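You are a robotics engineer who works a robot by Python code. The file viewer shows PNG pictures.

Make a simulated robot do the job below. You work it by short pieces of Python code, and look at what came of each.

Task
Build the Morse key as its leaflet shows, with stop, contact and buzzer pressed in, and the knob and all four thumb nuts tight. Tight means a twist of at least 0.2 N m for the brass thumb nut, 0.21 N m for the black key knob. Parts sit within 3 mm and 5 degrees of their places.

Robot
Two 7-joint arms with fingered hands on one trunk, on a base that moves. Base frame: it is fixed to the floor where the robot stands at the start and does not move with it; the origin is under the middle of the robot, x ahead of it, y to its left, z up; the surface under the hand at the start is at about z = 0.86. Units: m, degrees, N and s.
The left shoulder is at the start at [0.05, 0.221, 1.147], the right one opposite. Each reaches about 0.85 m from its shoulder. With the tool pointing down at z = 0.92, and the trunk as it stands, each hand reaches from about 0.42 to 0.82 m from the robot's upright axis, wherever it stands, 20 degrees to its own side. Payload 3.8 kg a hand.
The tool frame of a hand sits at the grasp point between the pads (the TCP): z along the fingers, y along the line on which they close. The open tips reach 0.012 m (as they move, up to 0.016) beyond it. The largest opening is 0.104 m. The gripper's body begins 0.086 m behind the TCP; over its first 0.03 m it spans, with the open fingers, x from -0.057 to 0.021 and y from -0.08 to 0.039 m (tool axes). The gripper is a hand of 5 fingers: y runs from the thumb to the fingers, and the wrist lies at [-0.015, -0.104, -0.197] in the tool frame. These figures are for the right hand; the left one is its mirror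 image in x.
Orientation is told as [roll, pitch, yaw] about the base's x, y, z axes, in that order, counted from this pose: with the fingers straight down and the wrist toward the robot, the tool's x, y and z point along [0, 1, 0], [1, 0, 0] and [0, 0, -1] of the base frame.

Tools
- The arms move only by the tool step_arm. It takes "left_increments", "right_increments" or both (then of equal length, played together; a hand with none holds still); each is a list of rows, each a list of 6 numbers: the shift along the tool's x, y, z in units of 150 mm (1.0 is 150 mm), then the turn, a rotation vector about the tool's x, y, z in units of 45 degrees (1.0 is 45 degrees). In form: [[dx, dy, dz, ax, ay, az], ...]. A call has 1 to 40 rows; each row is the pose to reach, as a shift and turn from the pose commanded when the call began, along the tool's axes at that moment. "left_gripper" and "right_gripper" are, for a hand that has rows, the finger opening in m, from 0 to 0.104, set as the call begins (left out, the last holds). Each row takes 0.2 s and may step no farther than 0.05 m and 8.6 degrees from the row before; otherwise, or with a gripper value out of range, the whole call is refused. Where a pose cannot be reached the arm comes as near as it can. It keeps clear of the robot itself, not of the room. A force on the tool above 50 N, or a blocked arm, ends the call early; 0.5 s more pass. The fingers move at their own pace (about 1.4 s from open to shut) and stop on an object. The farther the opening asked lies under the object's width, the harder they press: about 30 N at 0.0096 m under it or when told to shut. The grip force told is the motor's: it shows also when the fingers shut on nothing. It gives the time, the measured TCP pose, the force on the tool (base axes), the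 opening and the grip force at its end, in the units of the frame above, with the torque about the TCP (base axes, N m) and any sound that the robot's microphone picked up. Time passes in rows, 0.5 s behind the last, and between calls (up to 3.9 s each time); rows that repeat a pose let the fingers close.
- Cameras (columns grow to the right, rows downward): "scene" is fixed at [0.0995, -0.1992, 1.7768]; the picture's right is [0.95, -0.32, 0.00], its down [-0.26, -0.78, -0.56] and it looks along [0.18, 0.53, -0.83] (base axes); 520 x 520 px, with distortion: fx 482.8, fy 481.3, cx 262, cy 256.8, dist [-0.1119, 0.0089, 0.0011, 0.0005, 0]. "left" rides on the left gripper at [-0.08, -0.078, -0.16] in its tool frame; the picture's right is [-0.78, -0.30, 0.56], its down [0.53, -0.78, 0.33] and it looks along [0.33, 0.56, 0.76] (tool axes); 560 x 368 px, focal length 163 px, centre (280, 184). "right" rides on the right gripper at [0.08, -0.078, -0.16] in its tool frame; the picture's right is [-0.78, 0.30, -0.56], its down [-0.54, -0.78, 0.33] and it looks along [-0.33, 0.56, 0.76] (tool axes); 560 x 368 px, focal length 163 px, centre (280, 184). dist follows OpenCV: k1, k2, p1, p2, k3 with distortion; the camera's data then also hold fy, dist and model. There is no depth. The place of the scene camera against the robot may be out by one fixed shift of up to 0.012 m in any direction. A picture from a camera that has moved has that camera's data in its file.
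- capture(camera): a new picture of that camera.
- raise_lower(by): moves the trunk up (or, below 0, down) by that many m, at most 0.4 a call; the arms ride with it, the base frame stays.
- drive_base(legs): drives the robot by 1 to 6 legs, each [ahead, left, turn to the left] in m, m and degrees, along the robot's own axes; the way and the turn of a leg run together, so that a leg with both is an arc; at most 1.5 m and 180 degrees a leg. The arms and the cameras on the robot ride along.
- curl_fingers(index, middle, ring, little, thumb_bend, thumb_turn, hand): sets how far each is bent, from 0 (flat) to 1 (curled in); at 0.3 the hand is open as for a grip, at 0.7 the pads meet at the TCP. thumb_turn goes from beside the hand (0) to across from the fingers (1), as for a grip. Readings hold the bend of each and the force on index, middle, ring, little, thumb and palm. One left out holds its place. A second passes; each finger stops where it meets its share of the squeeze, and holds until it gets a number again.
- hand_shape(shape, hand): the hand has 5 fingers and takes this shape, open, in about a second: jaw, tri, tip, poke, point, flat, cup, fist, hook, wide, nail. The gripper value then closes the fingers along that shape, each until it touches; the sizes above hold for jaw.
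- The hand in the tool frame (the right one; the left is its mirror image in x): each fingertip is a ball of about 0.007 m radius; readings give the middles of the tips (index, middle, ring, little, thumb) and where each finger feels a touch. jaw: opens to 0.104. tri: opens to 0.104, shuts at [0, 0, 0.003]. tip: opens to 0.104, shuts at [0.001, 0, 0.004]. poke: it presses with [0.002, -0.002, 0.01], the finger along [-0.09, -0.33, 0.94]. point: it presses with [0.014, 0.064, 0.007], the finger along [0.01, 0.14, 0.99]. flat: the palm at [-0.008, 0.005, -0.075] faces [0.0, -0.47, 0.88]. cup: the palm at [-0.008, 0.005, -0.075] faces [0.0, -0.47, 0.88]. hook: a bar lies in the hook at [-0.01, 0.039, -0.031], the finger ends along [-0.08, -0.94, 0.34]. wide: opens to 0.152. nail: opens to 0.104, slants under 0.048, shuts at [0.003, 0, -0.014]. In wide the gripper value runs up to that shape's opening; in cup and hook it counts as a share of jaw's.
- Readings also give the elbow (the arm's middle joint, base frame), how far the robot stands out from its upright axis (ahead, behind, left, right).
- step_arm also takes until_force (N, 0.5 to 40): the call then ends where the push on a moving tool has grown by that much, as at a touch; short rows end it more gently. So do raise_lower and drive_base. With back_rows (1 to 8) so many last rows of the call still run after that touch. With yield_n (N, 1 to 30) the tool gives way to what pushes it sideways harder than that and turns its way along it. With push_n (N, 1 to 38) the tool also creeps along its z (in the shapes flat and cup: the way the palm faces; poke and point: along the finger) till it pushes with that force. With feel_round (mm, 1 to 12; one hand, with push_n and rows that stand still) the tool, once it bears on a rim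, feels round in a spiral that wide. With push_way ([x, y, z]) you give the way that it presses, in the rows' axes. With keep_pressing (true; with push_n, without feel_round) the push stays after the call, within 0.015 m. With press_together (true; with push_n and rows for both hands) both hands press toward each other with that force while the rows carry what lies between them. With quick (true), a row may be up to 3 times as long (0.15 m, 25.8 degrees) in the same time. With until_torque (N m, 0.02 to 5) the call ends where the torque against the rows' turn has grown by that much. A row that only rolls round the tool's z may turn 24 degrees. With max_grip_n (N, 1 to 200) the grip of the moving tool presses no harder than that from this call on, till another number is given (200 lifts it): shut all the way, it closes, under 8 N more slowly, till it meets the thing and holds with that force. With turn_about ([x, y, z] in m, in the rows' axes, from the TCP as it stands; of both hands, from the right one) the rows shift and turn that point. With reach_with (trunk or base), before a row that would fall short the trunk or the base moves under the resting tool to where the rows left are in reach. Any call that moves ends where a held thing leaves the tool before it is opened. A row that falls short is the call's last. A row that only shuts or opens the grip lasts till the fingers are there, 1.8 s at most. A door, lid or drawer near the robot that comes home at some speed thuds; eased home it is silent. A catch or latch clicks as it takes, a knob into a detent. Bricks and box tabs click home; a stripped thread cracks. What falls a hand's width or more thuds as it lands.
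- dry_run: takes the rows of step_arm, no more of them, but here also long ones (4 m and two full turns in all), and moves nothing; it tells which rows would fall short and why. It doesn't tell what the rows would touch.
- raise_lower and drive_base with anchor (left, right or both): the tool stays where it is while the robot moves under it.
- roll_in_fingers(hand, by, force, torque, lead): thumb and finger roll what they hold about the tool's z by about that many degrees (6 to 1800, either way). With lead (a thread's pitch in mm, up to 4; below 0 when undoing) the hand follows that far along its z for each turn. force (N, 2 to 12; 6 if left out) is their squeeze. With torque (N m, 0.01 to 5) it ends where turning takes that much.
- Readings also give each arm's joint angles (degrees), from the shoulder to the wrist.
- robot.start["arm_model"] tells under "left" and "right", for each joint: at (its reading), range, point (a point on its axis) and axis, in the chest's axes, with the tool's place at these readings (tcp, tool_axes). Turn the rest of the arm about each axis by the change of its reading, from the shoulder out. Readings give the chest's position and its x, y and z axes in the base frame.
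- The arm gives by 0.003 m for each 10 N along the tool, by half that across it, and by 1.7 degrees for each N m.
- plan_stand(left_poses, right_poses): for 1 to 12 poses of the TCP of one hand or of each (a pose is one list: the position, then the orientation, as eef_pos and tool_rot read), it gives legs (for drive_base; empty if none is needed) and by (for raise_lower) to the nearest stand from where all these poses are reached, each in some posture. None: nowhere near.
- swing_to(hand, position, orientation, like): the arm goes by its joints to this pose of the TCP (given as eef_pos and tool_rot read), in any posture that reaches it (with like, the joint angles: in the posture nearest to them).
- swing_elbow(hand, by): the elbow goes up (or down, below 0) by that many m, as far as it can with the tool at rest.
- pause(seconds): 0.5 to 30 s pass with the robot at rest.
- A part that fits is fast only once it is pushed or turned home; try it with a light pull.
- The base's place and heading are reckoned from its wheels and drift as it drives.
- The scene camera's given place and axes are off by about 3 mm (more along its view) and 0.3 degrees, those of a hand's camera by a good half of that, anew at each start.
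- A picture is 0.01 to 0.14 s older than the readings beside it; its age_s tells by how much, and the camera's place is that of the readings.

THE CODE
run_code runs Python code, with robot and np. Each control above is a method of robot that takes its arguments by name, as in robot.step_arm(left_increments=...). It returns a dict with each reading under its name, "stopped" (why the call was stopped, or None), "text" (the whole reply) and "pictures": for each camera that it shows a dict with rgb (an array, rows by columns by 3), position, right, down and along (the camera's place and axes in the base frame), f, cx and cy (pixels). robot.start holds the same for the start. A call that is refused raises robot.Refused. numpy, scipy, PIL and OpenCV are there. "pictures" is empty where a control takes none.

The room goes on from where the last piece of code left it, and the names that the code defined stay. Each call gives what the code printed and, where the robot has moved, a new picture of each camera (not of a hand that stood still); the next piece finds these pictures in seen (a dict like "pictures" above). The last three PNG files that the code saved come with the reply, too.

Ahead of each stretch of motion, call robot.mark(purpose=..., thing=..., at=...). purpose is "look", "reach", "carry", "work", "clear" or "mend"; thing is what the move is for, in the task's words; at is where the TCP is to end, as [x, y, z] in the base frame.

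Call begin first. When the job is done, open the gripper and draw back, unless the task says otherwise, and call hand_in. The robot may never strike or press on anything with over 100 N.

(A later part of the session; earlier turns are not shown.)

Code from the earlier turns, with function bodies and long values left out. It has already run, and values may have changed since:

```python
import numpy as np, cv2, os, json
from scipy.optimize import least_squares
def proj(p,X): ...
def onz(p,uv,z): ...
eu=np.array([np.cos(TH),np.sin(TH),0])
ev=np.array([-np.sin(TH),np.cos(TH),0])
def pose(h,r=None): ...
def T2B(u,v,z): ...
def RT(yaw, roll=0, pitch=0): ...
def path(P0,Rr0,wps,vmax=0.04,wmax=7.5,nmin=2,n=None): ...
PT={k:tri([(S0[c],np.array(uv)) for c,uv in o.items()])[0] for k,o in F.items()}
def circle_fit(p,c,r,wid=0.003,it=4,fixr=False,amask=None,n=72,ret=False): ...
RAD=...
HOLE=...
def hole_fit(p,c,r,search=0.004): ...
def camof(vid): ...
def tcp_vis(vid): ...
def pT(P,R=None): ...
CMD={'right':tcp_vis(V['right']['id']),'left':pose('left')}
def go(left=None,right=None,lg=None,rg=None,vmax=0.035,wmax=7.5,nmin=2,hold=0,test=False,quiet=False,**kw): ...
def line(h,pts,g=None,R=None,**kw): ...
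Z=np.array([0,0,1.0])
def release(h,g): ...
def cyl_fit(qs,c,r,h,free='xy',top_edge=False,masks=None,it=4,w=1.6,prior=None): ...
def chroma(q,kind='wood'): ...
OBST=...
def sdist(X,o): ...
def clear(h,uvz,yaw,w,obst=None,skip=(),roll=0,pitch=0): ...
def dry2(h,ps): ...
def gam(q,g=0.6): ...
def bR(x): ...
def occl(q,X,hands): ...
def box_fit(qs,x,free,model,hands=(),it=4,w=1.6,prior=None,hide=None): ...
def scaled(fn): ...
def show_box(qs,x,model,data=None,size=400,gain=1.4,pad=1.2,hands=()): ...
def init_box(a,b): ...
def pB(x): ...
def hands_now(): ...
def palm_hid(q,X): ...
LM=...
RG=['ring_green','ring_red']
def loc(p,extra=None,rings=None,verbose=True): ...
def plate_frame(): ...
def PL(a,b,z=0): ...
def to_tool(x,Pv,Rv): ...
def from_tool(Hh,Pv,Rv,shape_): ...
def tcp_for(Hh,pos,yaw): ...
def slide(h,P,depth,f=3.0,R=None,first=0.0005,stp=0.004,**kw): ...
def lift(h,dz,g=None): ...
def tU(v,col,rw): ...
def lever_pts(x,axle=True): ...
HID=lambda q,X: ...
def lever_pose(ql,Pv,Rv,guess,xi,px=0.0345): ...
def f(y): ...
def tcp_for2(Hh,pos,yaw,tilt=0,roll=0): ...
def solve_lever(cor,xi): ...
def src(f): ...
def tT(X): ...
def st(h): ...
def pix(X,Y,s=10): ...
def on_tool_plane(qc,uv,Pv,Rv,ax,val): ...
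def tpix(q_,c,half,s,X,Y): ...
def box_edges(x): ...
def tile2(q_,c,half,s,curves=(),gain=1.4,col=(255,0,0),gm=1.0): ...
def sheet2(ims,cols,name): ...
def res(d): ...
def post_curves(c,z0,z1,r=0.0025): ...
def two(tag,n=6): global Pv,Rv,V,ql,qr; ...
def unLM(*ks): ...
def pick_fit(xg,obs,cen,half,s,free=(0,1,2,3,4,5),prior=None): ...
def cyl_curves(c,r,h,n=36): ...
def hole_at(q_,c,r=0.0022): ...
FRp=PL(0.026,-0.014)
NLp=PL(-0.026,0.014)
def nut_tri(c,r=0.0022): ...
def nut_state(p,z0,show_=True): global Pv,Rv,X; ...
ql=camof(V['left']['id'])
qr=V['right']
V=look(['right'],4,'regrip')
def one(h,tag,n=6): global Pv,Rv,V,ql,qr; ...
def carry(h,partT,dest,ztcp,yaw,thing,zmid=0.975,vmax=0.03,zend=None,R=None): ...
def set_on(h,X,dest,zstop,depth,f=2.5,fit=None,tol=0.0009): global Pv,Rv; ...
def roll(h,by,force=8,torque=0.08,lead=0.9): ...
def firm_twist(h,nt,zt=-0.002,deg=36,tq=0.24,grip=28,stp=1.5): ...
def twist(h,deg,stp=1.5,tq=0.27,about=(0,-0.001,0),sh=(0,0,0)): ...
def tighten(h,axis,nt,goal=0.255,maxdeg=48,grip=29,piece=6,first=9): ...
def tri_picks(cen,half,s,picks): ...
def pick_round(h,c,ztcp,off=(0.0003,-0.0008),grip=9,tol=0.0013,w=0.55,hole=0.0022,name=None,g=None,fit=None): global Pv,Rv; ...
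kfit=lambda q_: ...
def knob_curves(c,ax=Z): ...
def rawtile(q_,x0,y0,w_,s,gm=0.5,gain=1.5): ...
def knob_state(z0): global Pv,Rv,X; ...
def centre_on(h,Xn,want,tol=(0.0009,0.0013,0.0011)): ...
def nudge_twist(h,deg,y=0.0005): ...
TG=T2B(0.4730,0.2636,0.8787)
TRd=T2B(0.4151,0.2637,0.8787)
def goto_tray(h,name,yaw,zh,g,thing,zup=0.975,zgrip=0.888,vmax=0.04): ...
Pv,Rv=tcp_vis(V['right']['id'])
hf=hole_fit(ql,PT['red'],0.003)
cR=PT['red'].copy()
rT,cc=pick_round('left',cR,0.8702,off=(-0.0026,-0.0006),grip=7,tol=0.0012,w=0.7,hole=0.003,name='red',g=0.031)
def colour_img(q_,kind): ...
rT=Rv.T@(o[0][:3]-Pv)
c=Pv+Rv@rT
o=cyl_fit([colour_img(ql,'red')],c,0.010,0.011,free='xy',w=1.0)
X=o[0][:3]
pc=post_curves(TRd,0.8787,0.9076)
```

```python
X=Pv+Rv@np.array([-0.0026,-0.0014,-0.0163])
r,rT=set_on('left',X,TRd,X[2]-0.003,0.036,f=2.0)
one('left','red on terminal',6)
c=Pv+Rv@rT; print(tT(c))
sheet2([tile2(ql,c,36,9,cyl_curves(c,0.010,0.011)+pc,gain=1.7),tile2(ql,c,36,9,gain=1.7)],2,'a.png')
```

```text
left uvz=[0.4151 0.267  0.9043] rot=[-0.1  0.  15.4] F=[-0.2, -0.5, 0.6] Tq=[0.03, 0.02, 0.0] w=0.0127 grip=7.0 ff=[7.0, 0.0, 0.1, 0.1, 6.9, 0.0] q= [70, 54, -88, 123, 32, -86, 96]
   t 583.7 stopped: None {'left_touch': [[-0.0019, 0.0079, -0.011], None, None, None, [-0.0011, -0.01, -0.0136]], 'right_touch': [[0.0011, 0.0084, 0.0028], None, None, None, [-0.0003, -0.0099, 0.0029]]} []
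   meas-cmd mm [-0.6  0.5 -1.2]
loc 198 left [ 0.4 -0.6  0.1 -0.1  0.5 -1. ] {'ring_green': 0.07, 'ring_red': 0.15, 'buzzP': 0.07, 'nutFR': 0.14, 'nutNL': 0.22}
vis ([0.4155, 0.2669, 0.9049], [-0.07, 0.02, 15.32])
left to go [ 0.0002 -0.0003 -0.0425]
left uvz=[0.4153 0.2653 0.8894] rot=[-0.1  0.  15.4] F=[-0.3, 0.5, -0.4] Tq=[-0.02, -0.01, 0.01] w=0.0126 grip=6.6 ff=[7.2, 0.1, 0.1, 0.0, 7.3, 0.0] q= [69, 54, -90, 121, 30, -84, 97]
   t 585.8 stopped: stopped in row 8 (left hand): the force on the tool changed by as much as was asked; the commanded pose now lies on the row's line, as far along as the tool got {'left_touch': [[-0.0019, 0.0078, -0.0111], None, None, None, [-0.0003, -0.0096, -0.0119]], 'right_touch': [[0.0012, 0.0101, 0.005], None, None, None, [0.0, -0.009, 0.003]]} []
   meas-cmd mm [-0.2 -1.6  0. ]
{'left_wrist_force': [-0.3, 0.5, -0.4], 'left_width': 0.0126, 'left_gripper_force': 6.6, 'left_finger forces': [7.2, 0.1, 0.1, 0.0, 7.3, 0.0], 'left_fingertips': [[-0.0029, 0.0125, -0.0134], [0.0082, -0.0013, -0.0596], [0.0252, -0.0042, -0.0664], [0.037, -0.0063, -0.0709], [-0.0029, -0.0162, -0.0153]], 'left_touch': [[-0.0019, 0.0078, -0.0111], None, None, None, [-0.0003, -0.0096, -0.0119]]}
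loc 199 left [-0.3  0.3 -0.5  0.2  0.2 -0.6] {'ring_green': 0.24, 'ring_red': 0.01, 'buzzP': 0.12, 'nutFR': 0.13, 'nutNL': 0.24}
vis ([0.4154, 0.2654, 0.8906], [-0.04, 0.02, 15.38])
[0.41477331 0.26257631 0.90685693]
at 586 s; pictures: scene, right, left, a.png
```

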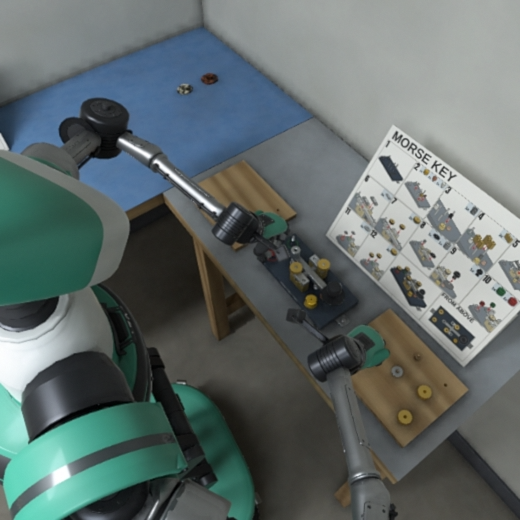

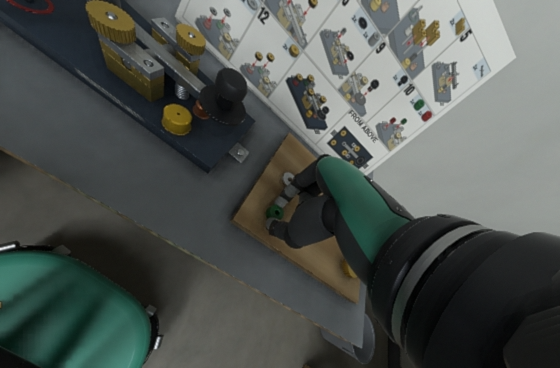

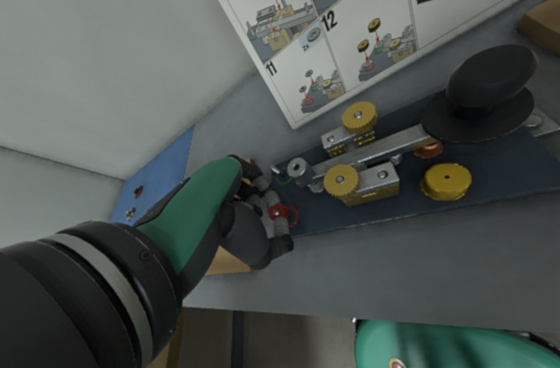

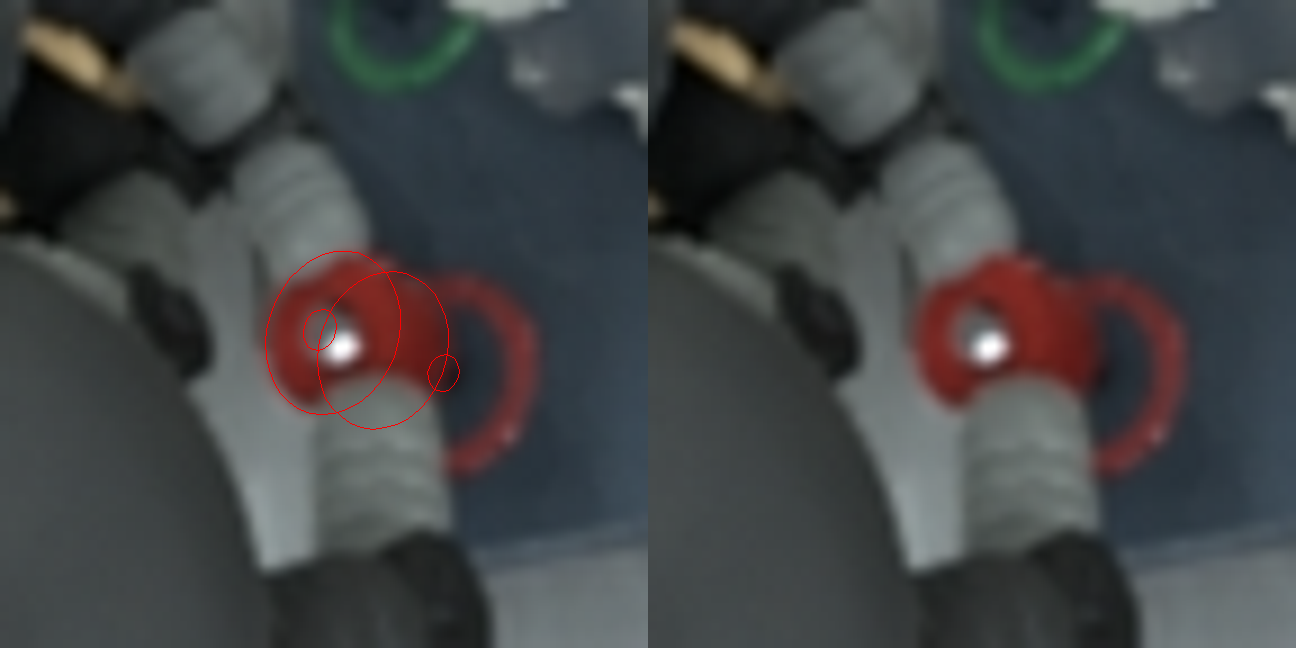

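```python
CMD['left']=(Pv,CMD['left'][1])
r=slide('left',Pv+0.0007*ev+0.0002*eu,0.021,f=2.8,stp=0.005)
print(st('left'))
one('left','red down',6)
c=Pv+Rv@rT; print(tT(c))
sheet2([tile2(ql,c,36,9,cyl_curves(c,0.010,0.011)+pc,gain=1.7),tile2(ql,c,36,9,gain=1.7)],2,'a.png')
```

```text
left uvz=[0.4144 0.2663 0.8729] rot=[-0.1  0.  15.4] F=[-0.2, -0.8, 0.9] Tq=[-0.01, -0.01, 0.01] w=0.0127 grip=6.8 ff=[7.6, 0.0, 0.0, 0.1, 7.9, 0.0] q= [67, 53, -91, 120, 28, -83, 98]
   t 587.7 stopped: stopped in row 6 (left hand): the force on the tool changed by as much as was asked; the commanded pose now lies on the row's line, as far along as the tool got {'left_touch': [[-0.001, 0.0077, -0.0104], None, None, None, [-0.0015, -0.0096, -0.0117]], 'right_touch': [[0.0012, 0.0103, 0.0049], None, None, None, [-0.0003, -0.0103, 0.0023]]} []
   meas-cmd mm [-1.2  0.2  0. ]
{'left_wrist_force': [-0.2, -0.8, 0.9], 'left_width': 0.0127, 'left_gripper_force': 6.8, 'left_finger forces': [7.6, 0.0, 0.0, 0.1, 7.9, 0.0], 'left_fingertips': [[-0.0029, 0.0125, -0.0134], [0.0082, -0.0013, -0.0596], [0.0252, -0.0042, -0.0664], [0.037, -0.0063, -0.0709], [-0.0029, -0.0162, -0.0153]], 'left_touch': [[-0.001, 0.0077, -0.0104], None, None, None, [-0.0015, -0.0096, -0.0117]]}
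loc 200 left [ 0.7  1.   0.8 -1.   0.9 -1.7] {'ring_green': 0.09, 'buzzP': 0.1, 'nutFR': 0.25, 'nutNL': 0.2}
vis ([0.4155, 0.2664, 0.8739], [-0.02, 0.04, 15.37])
[0.41481687 0.26356404 0.89021064]
at 588 s; pictures: scene, left, a.png
```

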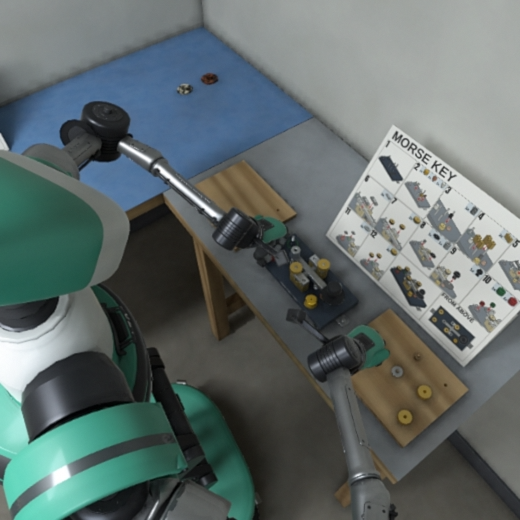

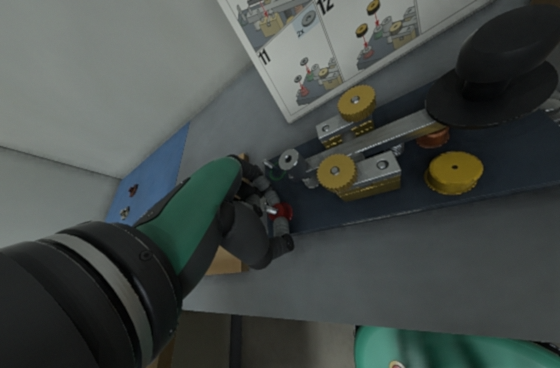

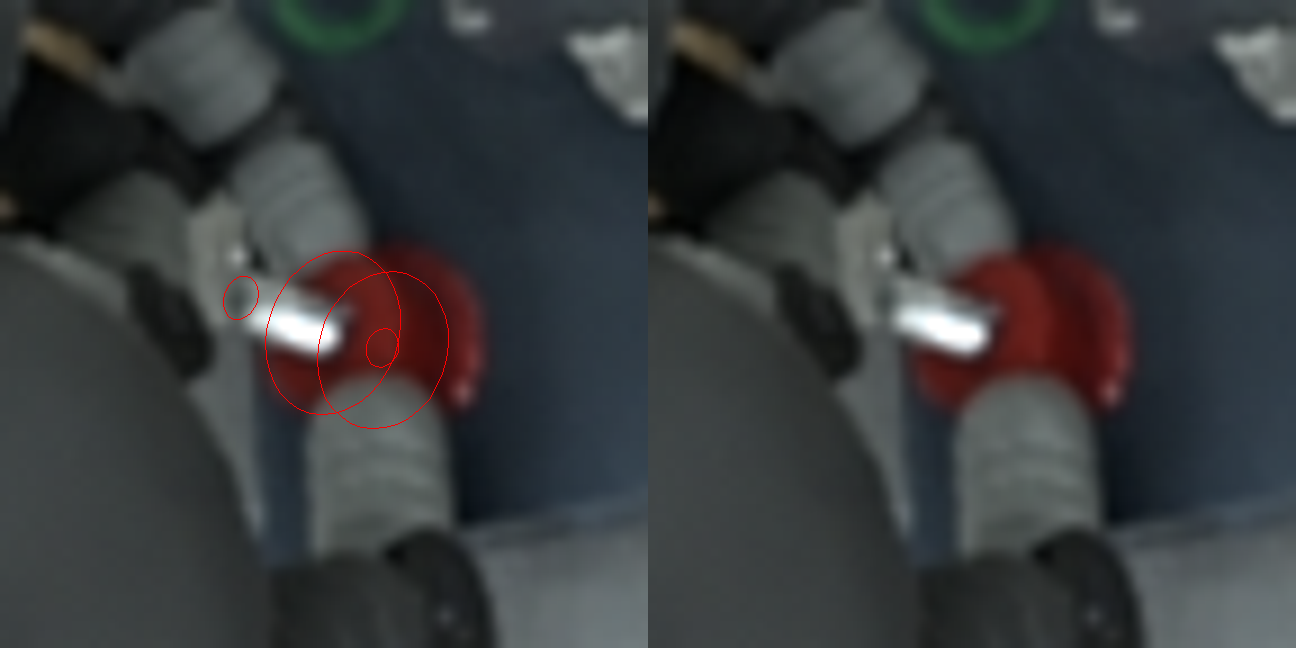

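```python
robot.mark(purpose='clear',thing='red collar',at=list(T2B(0.49,0.47,0.945)))
release('left',0.029)
CMD['left']=(Pv,pose('left')[1]); c=tT(Pv)
wp=[(T2B(c[0],c[1],0.925),RT(15)),(T2B(c[0]+0.003,c[1]+0.015,0.95),RT(12)),(T2B(0.48,0.44,0.955),RT(-50)),(T2B(0.49,0.47,0.945),RT(-60))]
r=go(left=wp,vmax=0.035)
OBST['red']=('c',0.4151,0.2637,0.010,0.8787,0.890)
if 'ring_red' in RG: RG.remove('ring_red')
one('right','green gripped',4)
o=cyl_fit([colour_img(qr,'green')],PT['green'],0.010,0.011,free='xy',w=1.2); hf=hole_fit(qr,PT['green'],0.003)
print(Rv.T@(o[0][:3]-Pv),Rv.T@(hf[1]-Pv),st('right'))
gT=Rv.T@(0.5*(o[0][:3]+hf[1])-Pv)
CMD['right']=(Pv,pose('right')[1])
def carry_wp(h,partT,dest,ztcp,yaw,zmid):
    Rp=RT(yaw); hov=dest.copy(); hov[2]=ztcp; hov=hov-Rp@np.r_[partT[:2],0]*np.array([1,1,0])
    c=tT(Pv); ch=tT(hov); d=(ch-c)[:2]; d=d/np.linalg.norm(d); R0=CMD[h][1]
    return [(T2B(c[0],c[1],c[2]+0.042),R0),(T2B(c[0]+0.02*d[0],c[1]+0.02*d[1],zmid),R0),(T2B(ch[0]-0.02*d[0],ch[1]-0.02*d[1],zmid+0.003),Rp),(hov,Rp)]
def path_clear(h,wp,w,skip=(),vmax=0.03):
    ps_=path(CMD[h][0],CMD[h][1],wp,vmax=vmax); m=[]
    for P,R in ps_:
        c=tT(P); m.append((clear(h,tuple(c),pT(P,R)[1][2],w,obst=OBST,skip=skip)[0],np.round(c,3).tolist()))
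    return sorted(m,key=lambda t:t[0][0])[:3]
wp=carry_wp('right',gT,TG,0.9245,6,0.995)
print(path_clear('right',wp,0.02,skip=('tG',)))
go(right=wp,test=True)
```

```text
left uvz=[0.4132 0.2667 0.8731] rot=[-0.1  0.  15.4] F=[0.8, -0.7, -0.2] Tq=[0.0, 0.0, -0.02] w=0.0292 grip=0.1 ff=[0.0, 0.1, 0.0, 0.0, 0.1, 0.0] q= [67, 53, -91, 120, 28, -83, 98]
   t 589.2 stopped: None {'left_mean force': [0.24, 0.09, 0.37], 'right_mean force': [0.0, -0.49, 1.17], 'right_touch': [[0.001, 0.0096, 0.0046], None, None, None, [-0.0019, -0.0098, 0.0029]]} []
   meas-cmd mm [-2.4  0.5  0.2]
left uvz=[0.492  0.4694 0.9452] rot=[  0.2   0.  -60.4] F=[0.2, -0.9, -0.4] Tq=[0.03, 0.0, 0.0] w=0.0292 grip=0.0 ff=[0.1, 0.0, 0.0, 0.0, 0.1, 0.0] q= [74, 76, -81, 85, 117, -55, -56]
   t 592.7 stopped: None {'right_touch': [[0.0011, 0.0088, 0.004], None, None, None, [0.0002, -0.0099, 0.0033]]} []
   meas-cmd mm [ 2.  -0.6  0.2]
loc 201 right [-0.5 -0.7  0.2 -1.2 -0.2  0.5] {'buzzP': 0.09, 'nutFR': 0.13, 'nutNL': 0.49}
vis ([0.3914, -0.028, 0.8864], [-0.03, 0.06, 5.92])
[ 0.00069647 -0.00082606  0.00030548] [ 0.00018472 -0.00013027  0.00030503] {'right_wrist_force': [-0.1, 0.7, 0.6], 'right_width': 0.0157, 'right_gripper_force': 5.3, 'right_finger forces': [4.2, 0.0, 0.0, 0.0, 3.9, 0.1], 'right_fingertips': [[0.0011, 0.0145, 0.0034], [-0.0075, -0.0034, -0.0572], [-0.025, -0.0047, -0.0643], [-0.0368, -0.0061, -0.0691], [0.0004, -0.0162, 0.0028]], 'right_touch': [[0.0011, 0.0088, 0.004], None, None, None, [0.0002, -0.0099, 0.0033]]}
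[((19.6, 'weight', 'thumb'), [0.471, 0.255, 0.945]), ((21.3, 'weight', 'thumb'), [0.473, 0.262, 0.93]), ((21.8, 'weight', 'thumb'), [0.474, 0.263, 0.924])]
15 rows: ['every row is in reach']
at 593 s; pictures: scene, left
```

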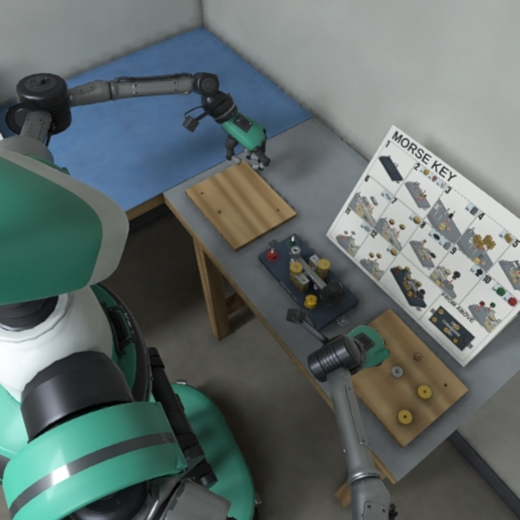

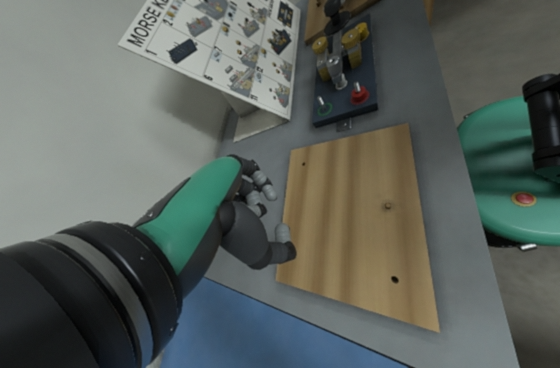

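```python
for nm,uv in (('trayH1',(345.5,135.5)),('trayH2',(360,310))):
    c=np.ravel(onz(camof(117),np.array(uv),0.875)); ob=[]
    for i in (103,104,117,118,127,170,177,195,132,159):
        q_=camof(i); p_=np.ravel(proj(q_,c))
        if not(8<p_[0]<552 and 8<p_[1]<360): continue
        try: hf=hole_fit(q_,c,0.003 if nm=='trayH2' else 0.002)
        except Exception as e: continue
        if np.linalg.norm(hf[1]-c)<0.002 and hf[2]>10: ob.append((q_,hf[0],i))
    s_=least_squares(lambda x: np.concatenate([np.ravel(proj(q_,x))-uv_ for q_,uv_,_ in ob]),c,x_scale=1e-3,loss='soft_l1',f_scale=0.3)
    print(nm,[i for *_,i in ob],np.round(tT(s_.x),4),np.round(s_.fun,1))
    if len(ob)>=4 and np.median(np.abs(s_.fun))<0.3:
        PT[nm]=s_.x; HOLE[nm]=0.003 if nm=='trayH2' else 0.002; LM.append(nm)
r=carry('right',gT,TG,0.9245,6,'green collar',zmid=0.995,vmax=0.03,zend=0.89)
two('green over terminal')
Pv,Rv=tcp_vis(V['right']['id']); print('vis',pT(Pv,Rv))
c=Pv+Rv@gT
o=cyl_fit([colour_img(qr,'green'),colour_img(ql,'green')],c,0.010,0.011,free='xyz',w=1.2); X=o[0][:3]; print(tT(c),tT(X),tT(TG))
pc=post_curves(TG,0.8787,0.9076)
sheet2([tile2(q_,c-Z*0.012,32,10,cyl_curves(c,0.010,0.011)+pc,gain=1.7) for q_ in (qr,ql)]+[tile2(q_,c-Z*0.012,32,10,gain=1.7) for q_ in (qr,ql)],2,'a.png')
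```

```text
trayH1 [103, 104, 117, 118, 127, 170, 177, 132, 159] [0.5083 0.3667 0.8748] [-0.4  0.2 -0.2  0.2  0.   0.1  0.1  0.  -0.  -0.   0.   0.   0.1  0.5
 -0.1  0.2 -0.   0.1]
trayH2 [103, 104, 117, 118, 127, 159] [0.3891 0.5218 0.8738] [-0.   0.1 -0.2 -0.1 -0.2  0.3 -0.   0.2 -0.3 -0.1 -0.   0.4]
right uvz=[0.476  0.2631 0.9246] rot=[0.  0.1 5.9] F=[-0.2, 0.1, 0.1] Tq=[0.02, 0.02, 0.02] w=0.0153 grip=5.1 ff=[3.9, 0.0, 0.0, 0.0, 3.9, 0.1] q= [82, -4, -96, 72, -134, 68, -107]
   t 596.7 stopped: None {'right_touch': [[0.0011, 0.0087, 0.0037], None, None, None, [0.0001, -0.0101, 0.0028]]} []
   meas-cmd mm [ 2.5 -0.1  0.1]
{'right_wrist_force': [-0.2, 0.1, 0.1], 'right_width': 0.0153, 'right_gripper_force': 5.1, 'right_finger forces': [3.9, 0.0, 0.0, 0.0, 3.9, 0.1], 'right_fingertips': [[0.0011, 0.0145, 0.0034], [-0.0073, -0.0013, -0.0571], [-0.025, -0.0047, -0.0643], [-0.0368, -0.0061, -0.0691], [-0.0001, -0.0157, 0.0031]], 'right_touch': [[0.0011, 0.0087, 0.0037], None, None, None, [0.0001, -0.0101, 0.0028]]}
loc 202 left [-0.   0.2  0.9 -0.4 -0.3  0.5] {'ring_green': 0.12, 'nutNL': 0.12, 'trayH1': 0.25, 'trayH2': 0.03}
loc 203 right [-0.1 -1.1  2.2 -0.6  0.  -0.6] {'ring_green': 0.03, 'buzzP': 0.05, 'nutNL': 0.49, 'trayH1': 0.22}
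vis ([0.4753, 0.2635, 0.9244], [0.02, 0.05, 5.94])
[0.47481602 0.26385781 0.92412772] [0.47345217 0.26410483 0.9242827 ] [0.473  0.2636 0.8787]
at 597 s; pictures: scene, right, a.png
```

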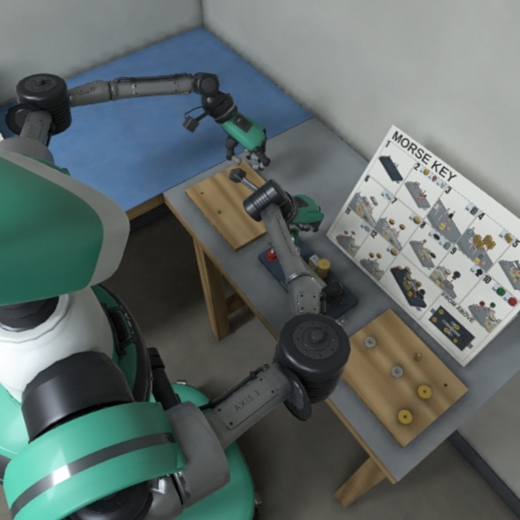

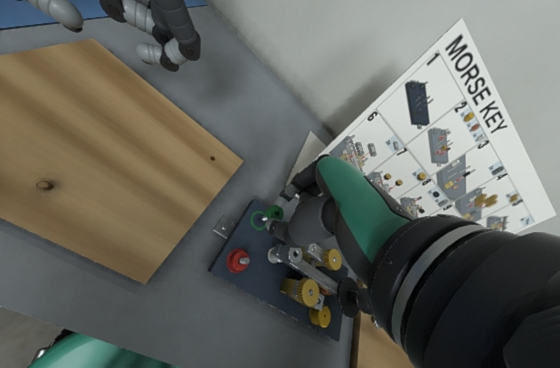

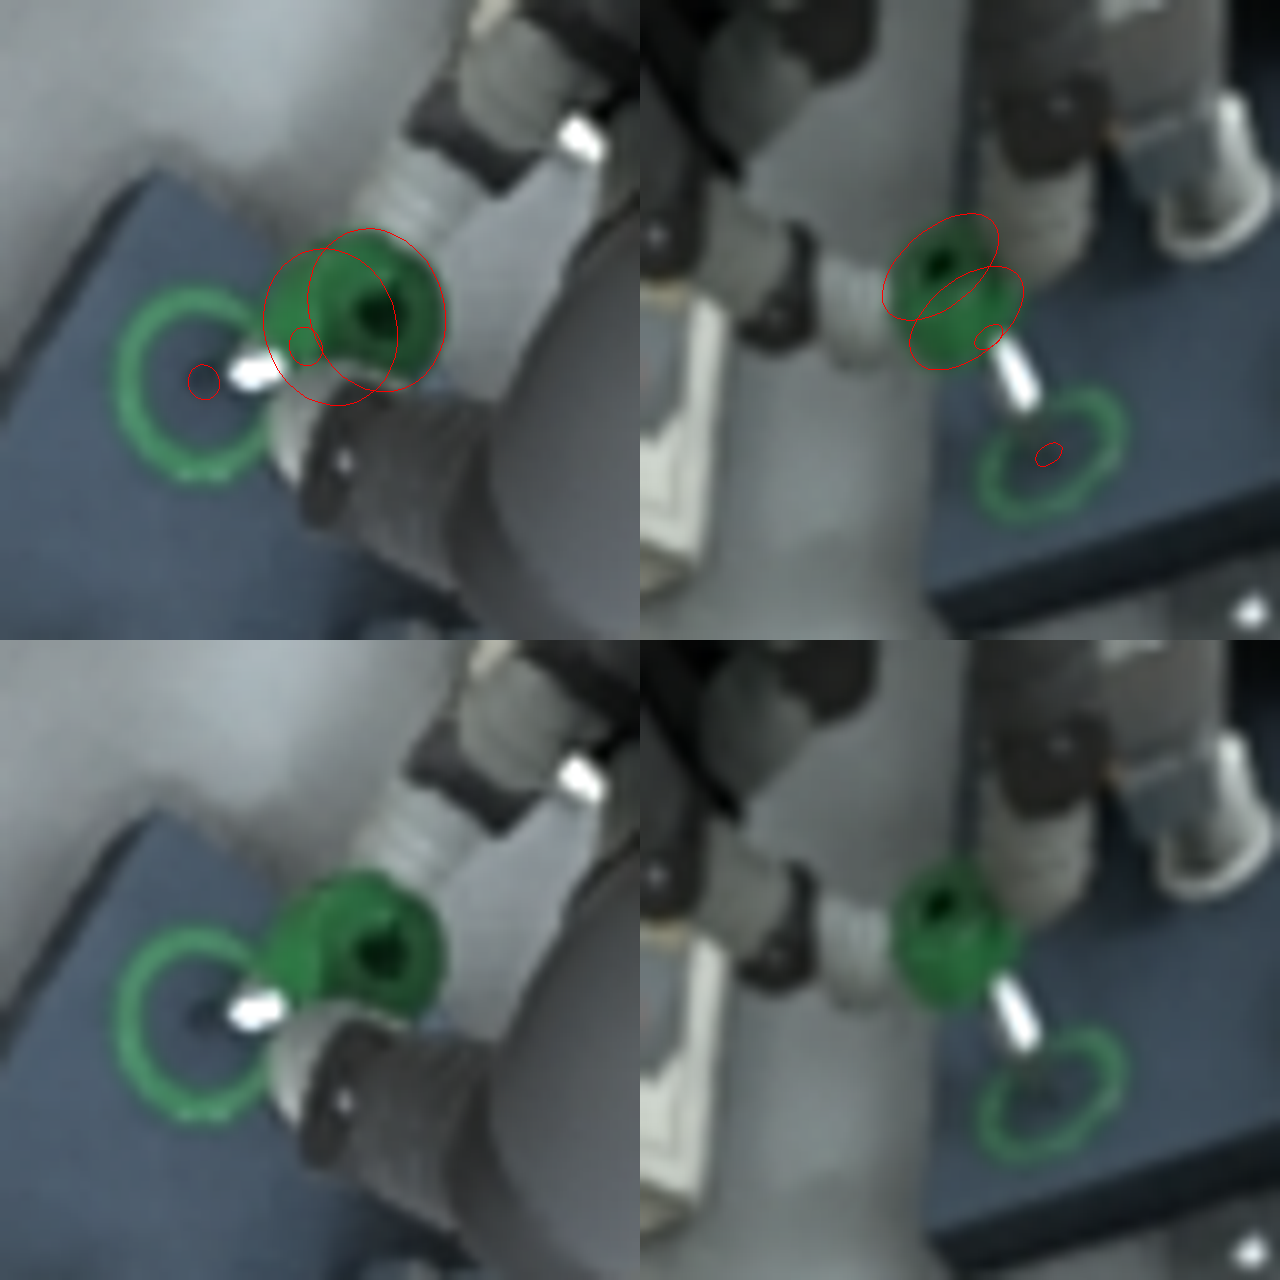

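```python
X=0.8*c+0.2*X
r,gT=set_on('right',X,TG,X[2]-0.002,0.038,f=2.8)
two('green on terminal')
Pv,Rv=tcp_vis(V['right']['id']); print('vis',pT(Pv,Rv))
c=Pv+Rv@gT; print(tT(c))
sheet2([tile2(q_,c,32,10,cyl_curves(c,0.010,0.011)+pc,gain=1.7) for q_ in (qr,ql)]+[tile2(q_,c,32,10,gain=1.7) for q_ in (qr,ql)],2,'a.png')
```

```text
right uvz=[0.4734 0.2632 0.8896] rot=[0.1 0.1 5.9] F=[0.1, -0.6, 0.7] Tq=[0.03, -0.01, -0.02] w=0.0164 grip=5.0 ff=[5.1, 0.1, 0.0, 0.1, 4.4, 0.1] q= [77, -5, -95, 69, -140, 66, -107]
   t 600.2 stopped: stopped in row 14 (right hand): the force on the tool changed by as much as was asked; the commanded pose now lies on the row's line, as far along as the tool got {'right_touch': [[0.0023, 0.0102, 0.005], None, None, None, [-0.0004, -0.0102, 0.0031]]} []
   meas-cmd mm [-0.6  0.   0. ]
{'right_wrist_force': [0.1, -0.6, 0.7], 'right_width': 0.0164, 'right_gripper_force': 5.0, 'right_finger forces': [5.1, 0.1, 0.0, 0.1, 4.4, 0.1], 'right_fingertips': [[0.0011, 0.0145, 0.0034], [-0.0073, -0.0013, -0.0571], [-0.025, -0.0047, -0.0643], [-0.0368, -0.0061, -0.0691], [0.0013, -0.0151, 0.0027]], 'right_touch': [[0.0023, 0.0102, 0.005], None, None, None, [-0.0004, -0.0102, 0.0031]]}
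loc 204 left [ 0.1  0.2  1.3 -0.2 -0.1  0.9] {'nutNL': 0.25, 'trayH1': 0.14, 'trayH2': 0.03}
loc 205 right [-1.7 -1.   1.8  0.5 -1.5  0.9] {'buzzP': 0.03, 'nutNL': 0.52, 'trayH1': 0.07}
vis ([0.4733, 0.2635, 0.8893], [0.02, 0.1, 5.95])
[0.47251036 0.26390289 0.88900978]
at 600 s; pictures: scene, right, a.png
```

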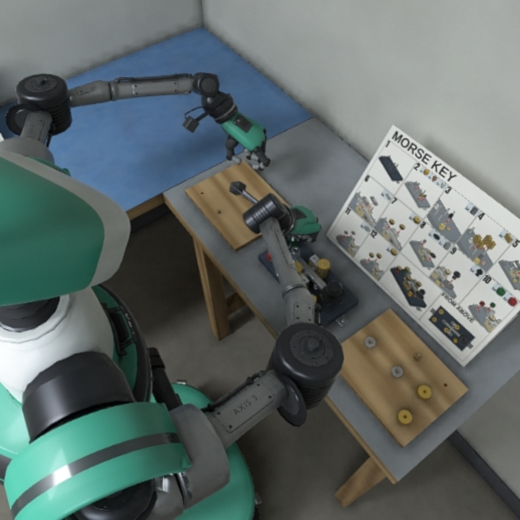

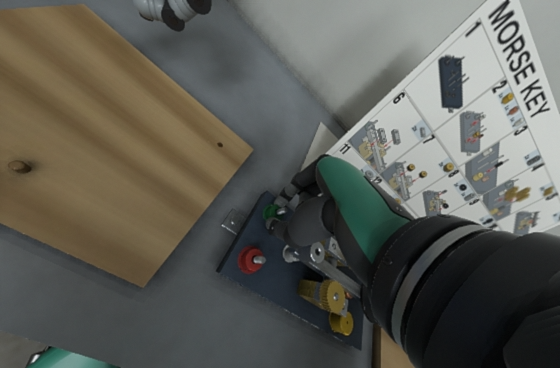

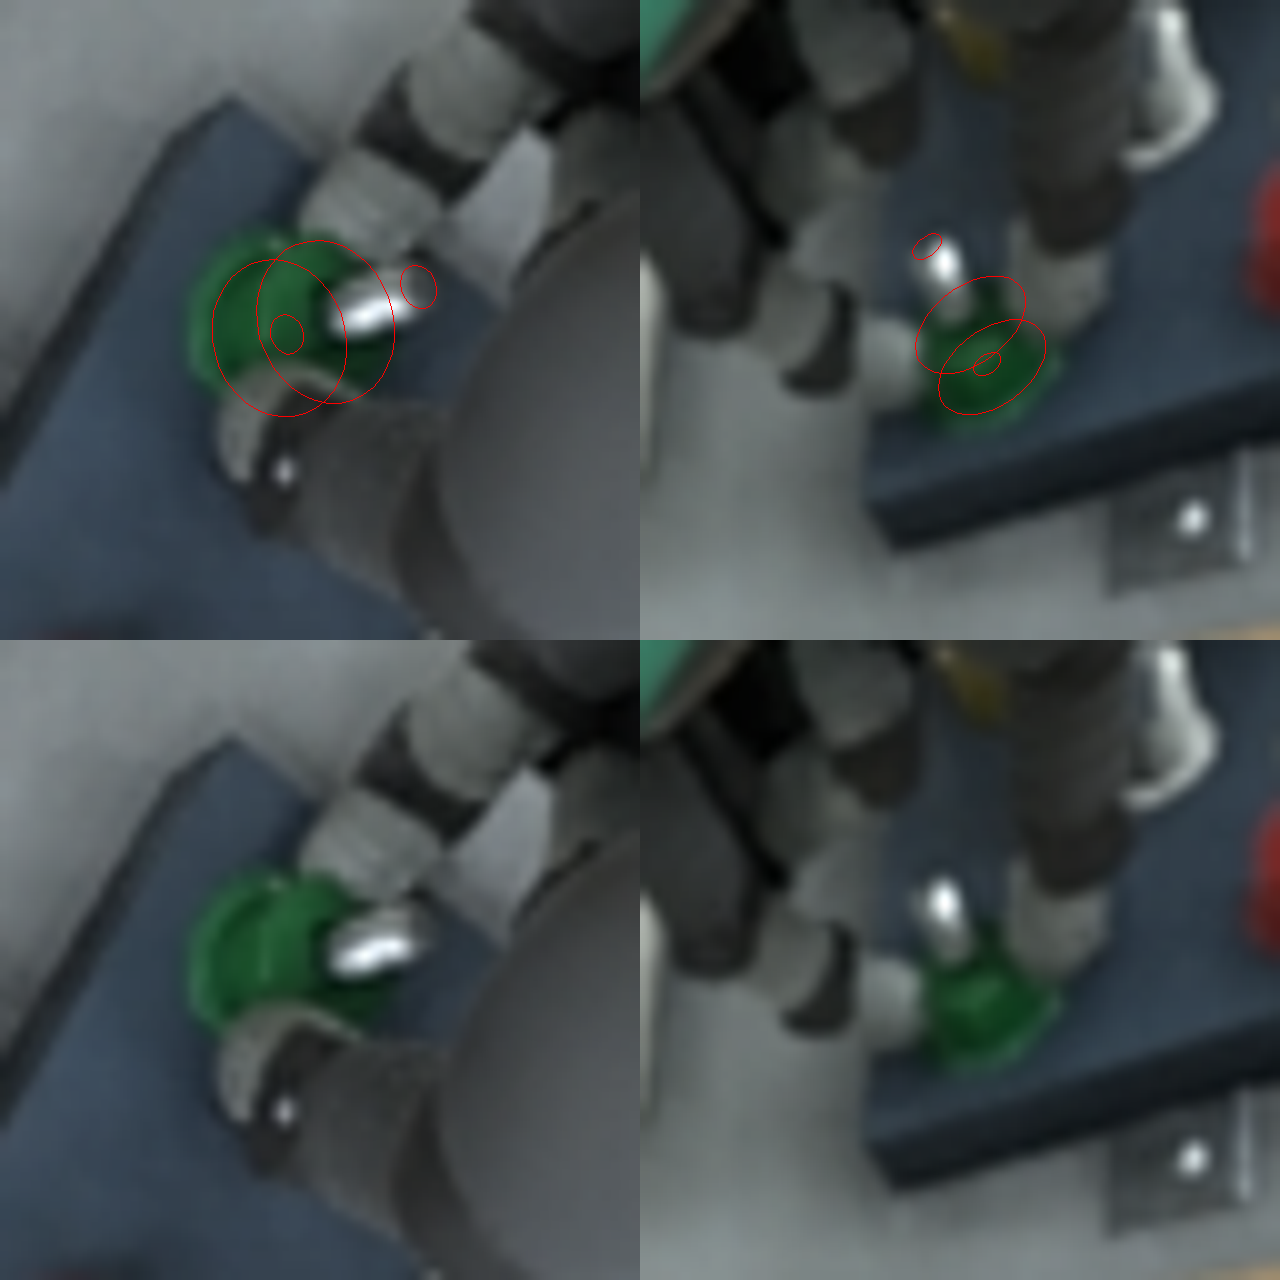

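```python
OBST['green']=('c',0.473,0.2636,0.010,0.8787,0.890)
if 'ring_green' in RG: RG.remove('ring_green')
def goto_tray(h,name,yaw,zh,g,thing,zup=0.99,zgrip=0.888,vmax=0.04,rise=0.06,skip=()):
    c=tT(CMD[h][0]); R0=CMD[h][1]; t=tT(PT[name]); d=(t-c)[:2]; d/=np.linalg.norm(d)
    wp=[(T2B(c[0],c[1],c[2]+rise),R0),(T2B(c[0]+0.005*d[0],c[1]+0.005*d[1],zup+0.005),R0),(T2B(t[0]-0.02*d[0],t[1]-0.02*d[1],zup+0.003),RT(yaw)),(T2B(t[0],t[1],zh),RT(yaw))]
    pc_=path_clear(h,wp,0.032,skip=skip,vmax=vmax); print(pc_)
    assert pc_[0][0][0]>3.0
    robot.mark(purpose='reach',thing=thing,at=list(T2B(t[0],t[1],zgrip)))
    return go(**{h:wp,h[0]+'g':g},vmax=vmax,hold=1)
robot.mark(purpose='clear',thing='green collar',at=list(CMD['right'][0]+Z*0.05))
release('right',0.032)
CMD['right']=pose('right')
r=goto_tray('right','washA',6,0.908,None,'washer',skip=('green',))
two('over washA',8)
Pv,Rv=tcp_vis(V['right']['id']); print('vis',pT(Pv,Rv))
ids=[V['right']['id'],126,125,119,121,128,161,169,146]
o=cyl_fit([camof(i) for i in ids],PT['washA'],0.011,0.002,free='xyzrh',w=1.2); xwA=o[0]; print(tT(xwA[:3]),xwA[3:5],tT(PT['washA']))
o=cyl_fit([camof(i) for i in (125,119,161,162,163,128,129,165)],PT['washB'],0.011,0.002,free='xyzrh',w=1.2); xwB=o[0]; print(tT(xwB[:3]),xwB[3:5],tT(PT['washB']))
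sheet2([tile2(camof(i),xwA[:3],18,10,cyl_curves(xwA[:3],xwA[3],xwA[4]),gain=1.6) for i in (V['right']['id'],121,123,125,161,172)],3,'a.png')
sheet2([tile2(ql,PL(0,0.09,0.02),50,8,gain=1.6)],1,'b.png')
```

```text
right uvz=[0.4733 0.2632 0.8894] rot=[0.  0.1 5.9] F=[-0.6, -0.2, 0.8] Tq=[0.01, 0.03, 0.01] w=0.0369 grip=0.0 ff=[0.1, 0.0, 0.0, 0.1, 0.7, 0.0] q= [77, -5, -95, 69, -139, 66, -107]
   t 601.7 stopped: None {'left_mean force': [-0.07, -0.01, -0.1], 'right_mean force': [0.04, 0.16, 0.97], 'right_touch': [None, None, None, None, [0.0038, -0.0287, 0.0121]]} []
   meas-cmd mm [-0.7  0.  -0.2]
[((12.2, 'tG', 'thumb'), [0.473, 0.263, 0.897]), ((14.5, 'tG', 'thumb'), [0.473, 0.263, 0.921]), ((31.8, 'weight', 'thumb'), [0.473, 0.262, 0.958])]
right uvz=[ 0.4458 -0.0243  0.9092] rot=[0.1 0.1 5.9] F=[0.4, -0.1, -1.0] Tq=[-0.02, -0.04, -0.02] w=0.0348 grip=0.0 ff=[0.1, 0.1, 0.0, 0.0, 0.1, 0.0] q= [78, 47, -92, 107, -136, 58, -121]
   t 604.9 stopped: None {} []
   meas-cmd mm [-0.8 -0.9  1.2]
loc 206 left [ 0.1  0.1  1.3 -0.1 -0.1  1. ] {'nutFR': 0.08, 'nutNL': 0.01, 'trayH1': 0.02, 'trayH2': 0.05}
loc 207 right [-0.9 -0.2 -0.2 -0.4 -0.8 -1. ] {'buzzP': 0.21, 'nutD': 0.1, 'nutFR': 0.2, 'nutNL': 0.14}
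vis ([0.4459, -0.0237, 0.9091], [0.04, 0.08, 5.9])
[ 0.44670063 -0.02341426  0.88487257] [0.01101053 0.00044671] [ 0.44664025 -0.0234095   0.88503722]
[ 0.44631193 -0.10134559  0.88505478] [0.01109104 0.00026757] [ 0.44646435 -0.10150619  0.88468609]
at 605 s; pictures: scene, right, a.png, b.png
```

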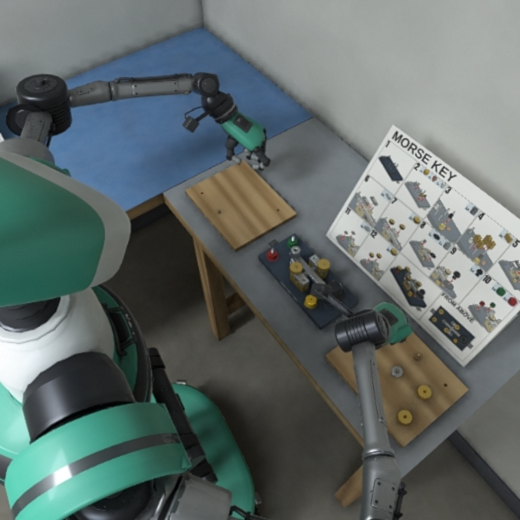

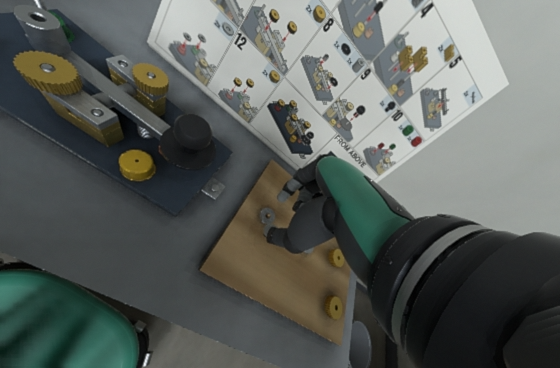

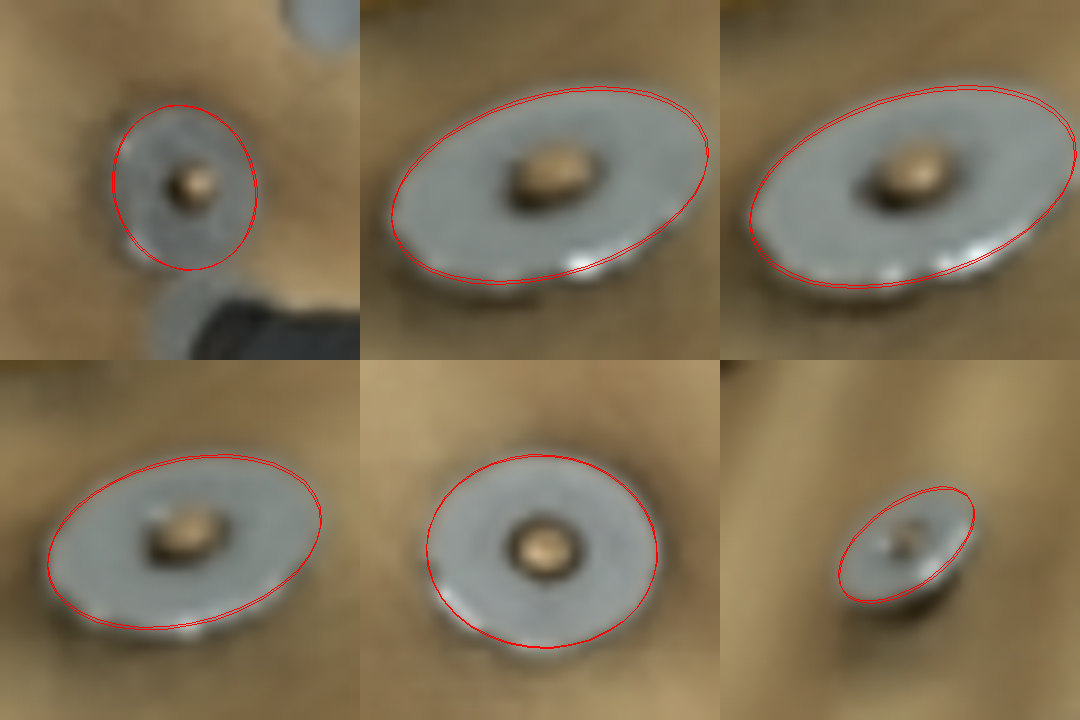

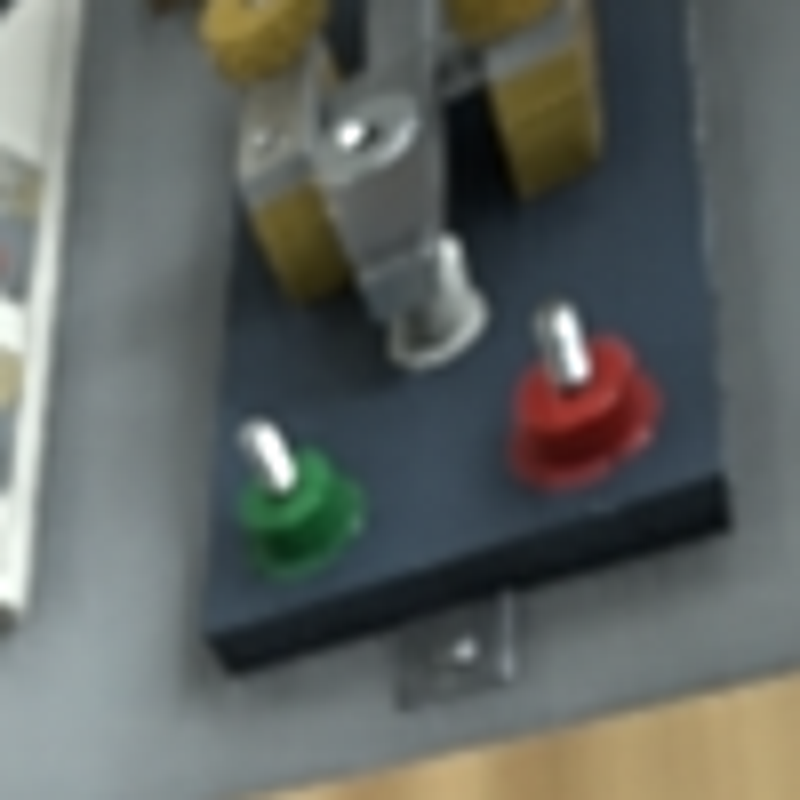

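```python
cA_=xwA[:3].copy(); cA_[2]=0.885
wfit=lambda c0: (lambda q_: cyl_fit([chroma(q_)],c0,0.011,0.0012,free='xy',w=1.2)[0][:3])
print(tT(wfit(cA_)(qr)))
wT_,cc=pick_round('right',cA_,0.8869,off=(0.0004,-0.0005),grip=5,tol=0.001,w=0.6,hole=None,name='washA',fit=wfit(cA_))
sheet2([tile2(qr,cc,24,13,cyl_curves(cc,0.011,0.002),gain=1.8)],1,'a.png')
```

```text
[ 0.44673033 -0.02311417  0.885     ]
right uvz=[ 0.4477 -0.023   0.8859] rot=[0.  0.1 5.9] F=[-0.4, -0.9, -0.4] Tq=[-0.01, 0.03, 0.01] w=0.0348 grip=0.0 ff=[0.1, 0.0, 0.0, 0.0, 0.0, 0.0] q= [76, 46, -93, 105, -138, 55, -120]
   t 606.0 stopped: None {} []
   meas-cmd mm [ 0.5  0.8 -1. ]
loc 208 right [-1.3 -0.8  0.4 -2.   0.5 -0.8] {'buzzP': 0.18, 'nutD': 0.18, 'nutFR': 0.3, 'nutNL': 0.17}
vis ([0.4472, -0.0236, 0.8861], [-0.06, 0.05, 5.89])
in tool [ 0.001  -0.0011  0.0011]
right uvz=[ 0.4477 -0.0231  0.8859] rot=[0.  0.1 5.9] F=[-0.2, 0.6, 0.3] Tq=[-0.03, 0.03, -0.01] w=0.0178 grip=4.7 ff=[2.8, 0.0, 0.0, 0.0, 3.0, 0.0] q= [76, 46, -93, 105, -138, 55, -120]
   t 607.3 stopped: None {'left_mean force': [-0.02, 0.06, 0.14], 'right_mean force': [0.12, 0.0, -0.11], 'right_touch': [[-0.0005, 0.0096, 0.0037], None, None, None, [0.0006, -0.0099, 0.0031]]} []
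   meas-cmd mm [ 0.4  0.7 -1. ]
{'right_wrist_force': [-0.2, 0.6, 0.3], 'right_width': 0.0178, 'right_gripper_force': 4.7, 'right_finger forces': [2.8, 0.0, 0.0, 0.0, 3.0, 0.0], 'right_fingertips': [[0.0007, 0.016, 0.0043], [-0.0083, -0.0039, -0.0479], [-0.0256, -0.0059, -0.0577], [-0.0354, -0.0076, -0.0637], [-0.0007, -0.0176, 0.003]], 'right_touch': [[-0.0005, 0.0096, 0.0037], None, None, None, [0.0006, -0.0099, 0.0031]]}
loc 209 right [-1.3 -0.7  0.4 -2.   0.2 -0.8] {'buzzP': 0.14, 'nutD': 0.13, 'nutFR': 0.32, 'nutNL': 0.16}
vis ([0.4472, -0.0237, 0.8861], [-0.05, 0.04, 5.88])
in tool [ 0.0011 -0.0002  0.0011]
at 607 s; pictures: scene, right, a.png
```

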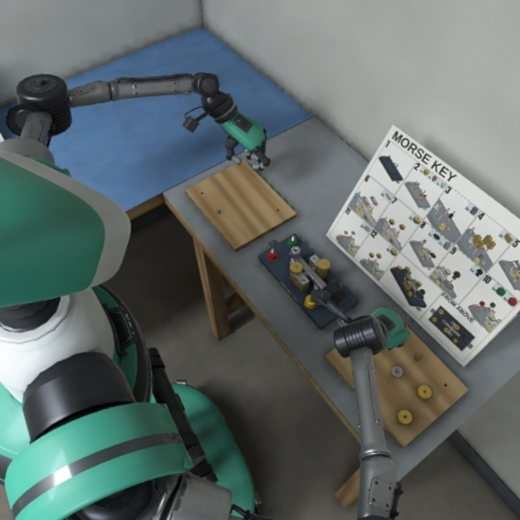

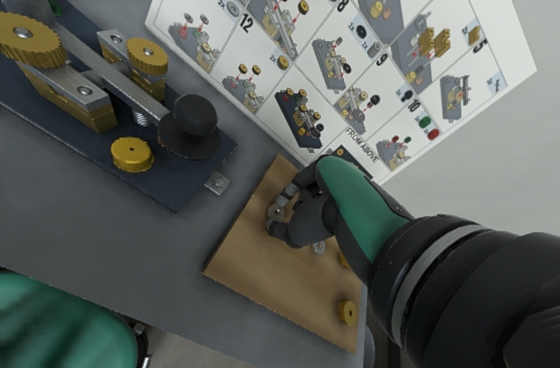

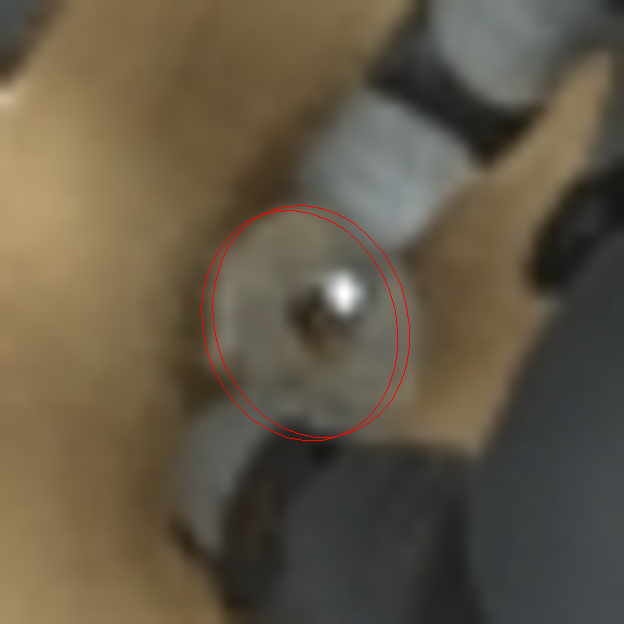

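```python
robot.mark(purpose='carry',thing='washer',at=list(TG+Z*0.016))
CMD['right']=(Pv,pose('right')[1])
r=line('right',[Pv+Z*d for d in (0.003,0.009,0.018,0.028)])
print(st('right'))
one('right','washA lifted',8)
c=Pv+Rv@np.array([0.0003,-0.0003,0.0013])
sheet2([tile2(qr,c,24,13,cyl_curves(c,0.011,0.002),gain=1.8),tile2(qr,c,24,13,gain=1.8)],2,'a.png')
```

```text
right uvz=[ 0.4469 -0.0234  0.9155] rot=[0.  0.1 5.9] F=[-1.0, -0.3, 0.6] Tq=[0.01, 0.0, -0.02] w=0.0169 grip=5.0 ff=[4.6, 0.0, 0.0, 0.1, 4.7, 0.0] q= [78, 47, -92, 107, -135, 58, -121]
   t 608.6 stopped: None {'right_touch': [[-0.0004, 0.0109, 0.004], None, None, None, [0.0011, -0.0096, 0.0029]]} []
   meas-cmd mm [-0.3  0.3  1.4]
{'right_wrist_force': [-1.0, -0.3, 0.6], 'right_width': 0.0169, 'right_gripper_force': 5.0, 'right_finger forces': [4.6, 0.0, 0.0, 0.1, 4.7, 0.0], 'right_fingertips': [[0.0011, 0.0158, 0.0039], [-0.0094, -0.0022, -0.0567], [-0.0252, -0.0063, -0.0632], [-0.037, -0.006, -0.069], [0.0013, -0.0145, 0.0031]], 'right_touch': [[-0.0004, 0.0109, 0.004], None, None, None, [0.0011, -0.0096, 0.0029]]}
loc 210 right [-0.7 -0.3  0.5 -1.   0.6  0.1] {'buzzP': 0.17, 'nutD': 0.03, 'nutFR': 0.3, 'nutNL': 0.16}
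vis ([0.4459, -0.0229, 0.9147], [-0.03, 0.09, 5.95])
at 609 s; pictures: scene, right, a.png
```

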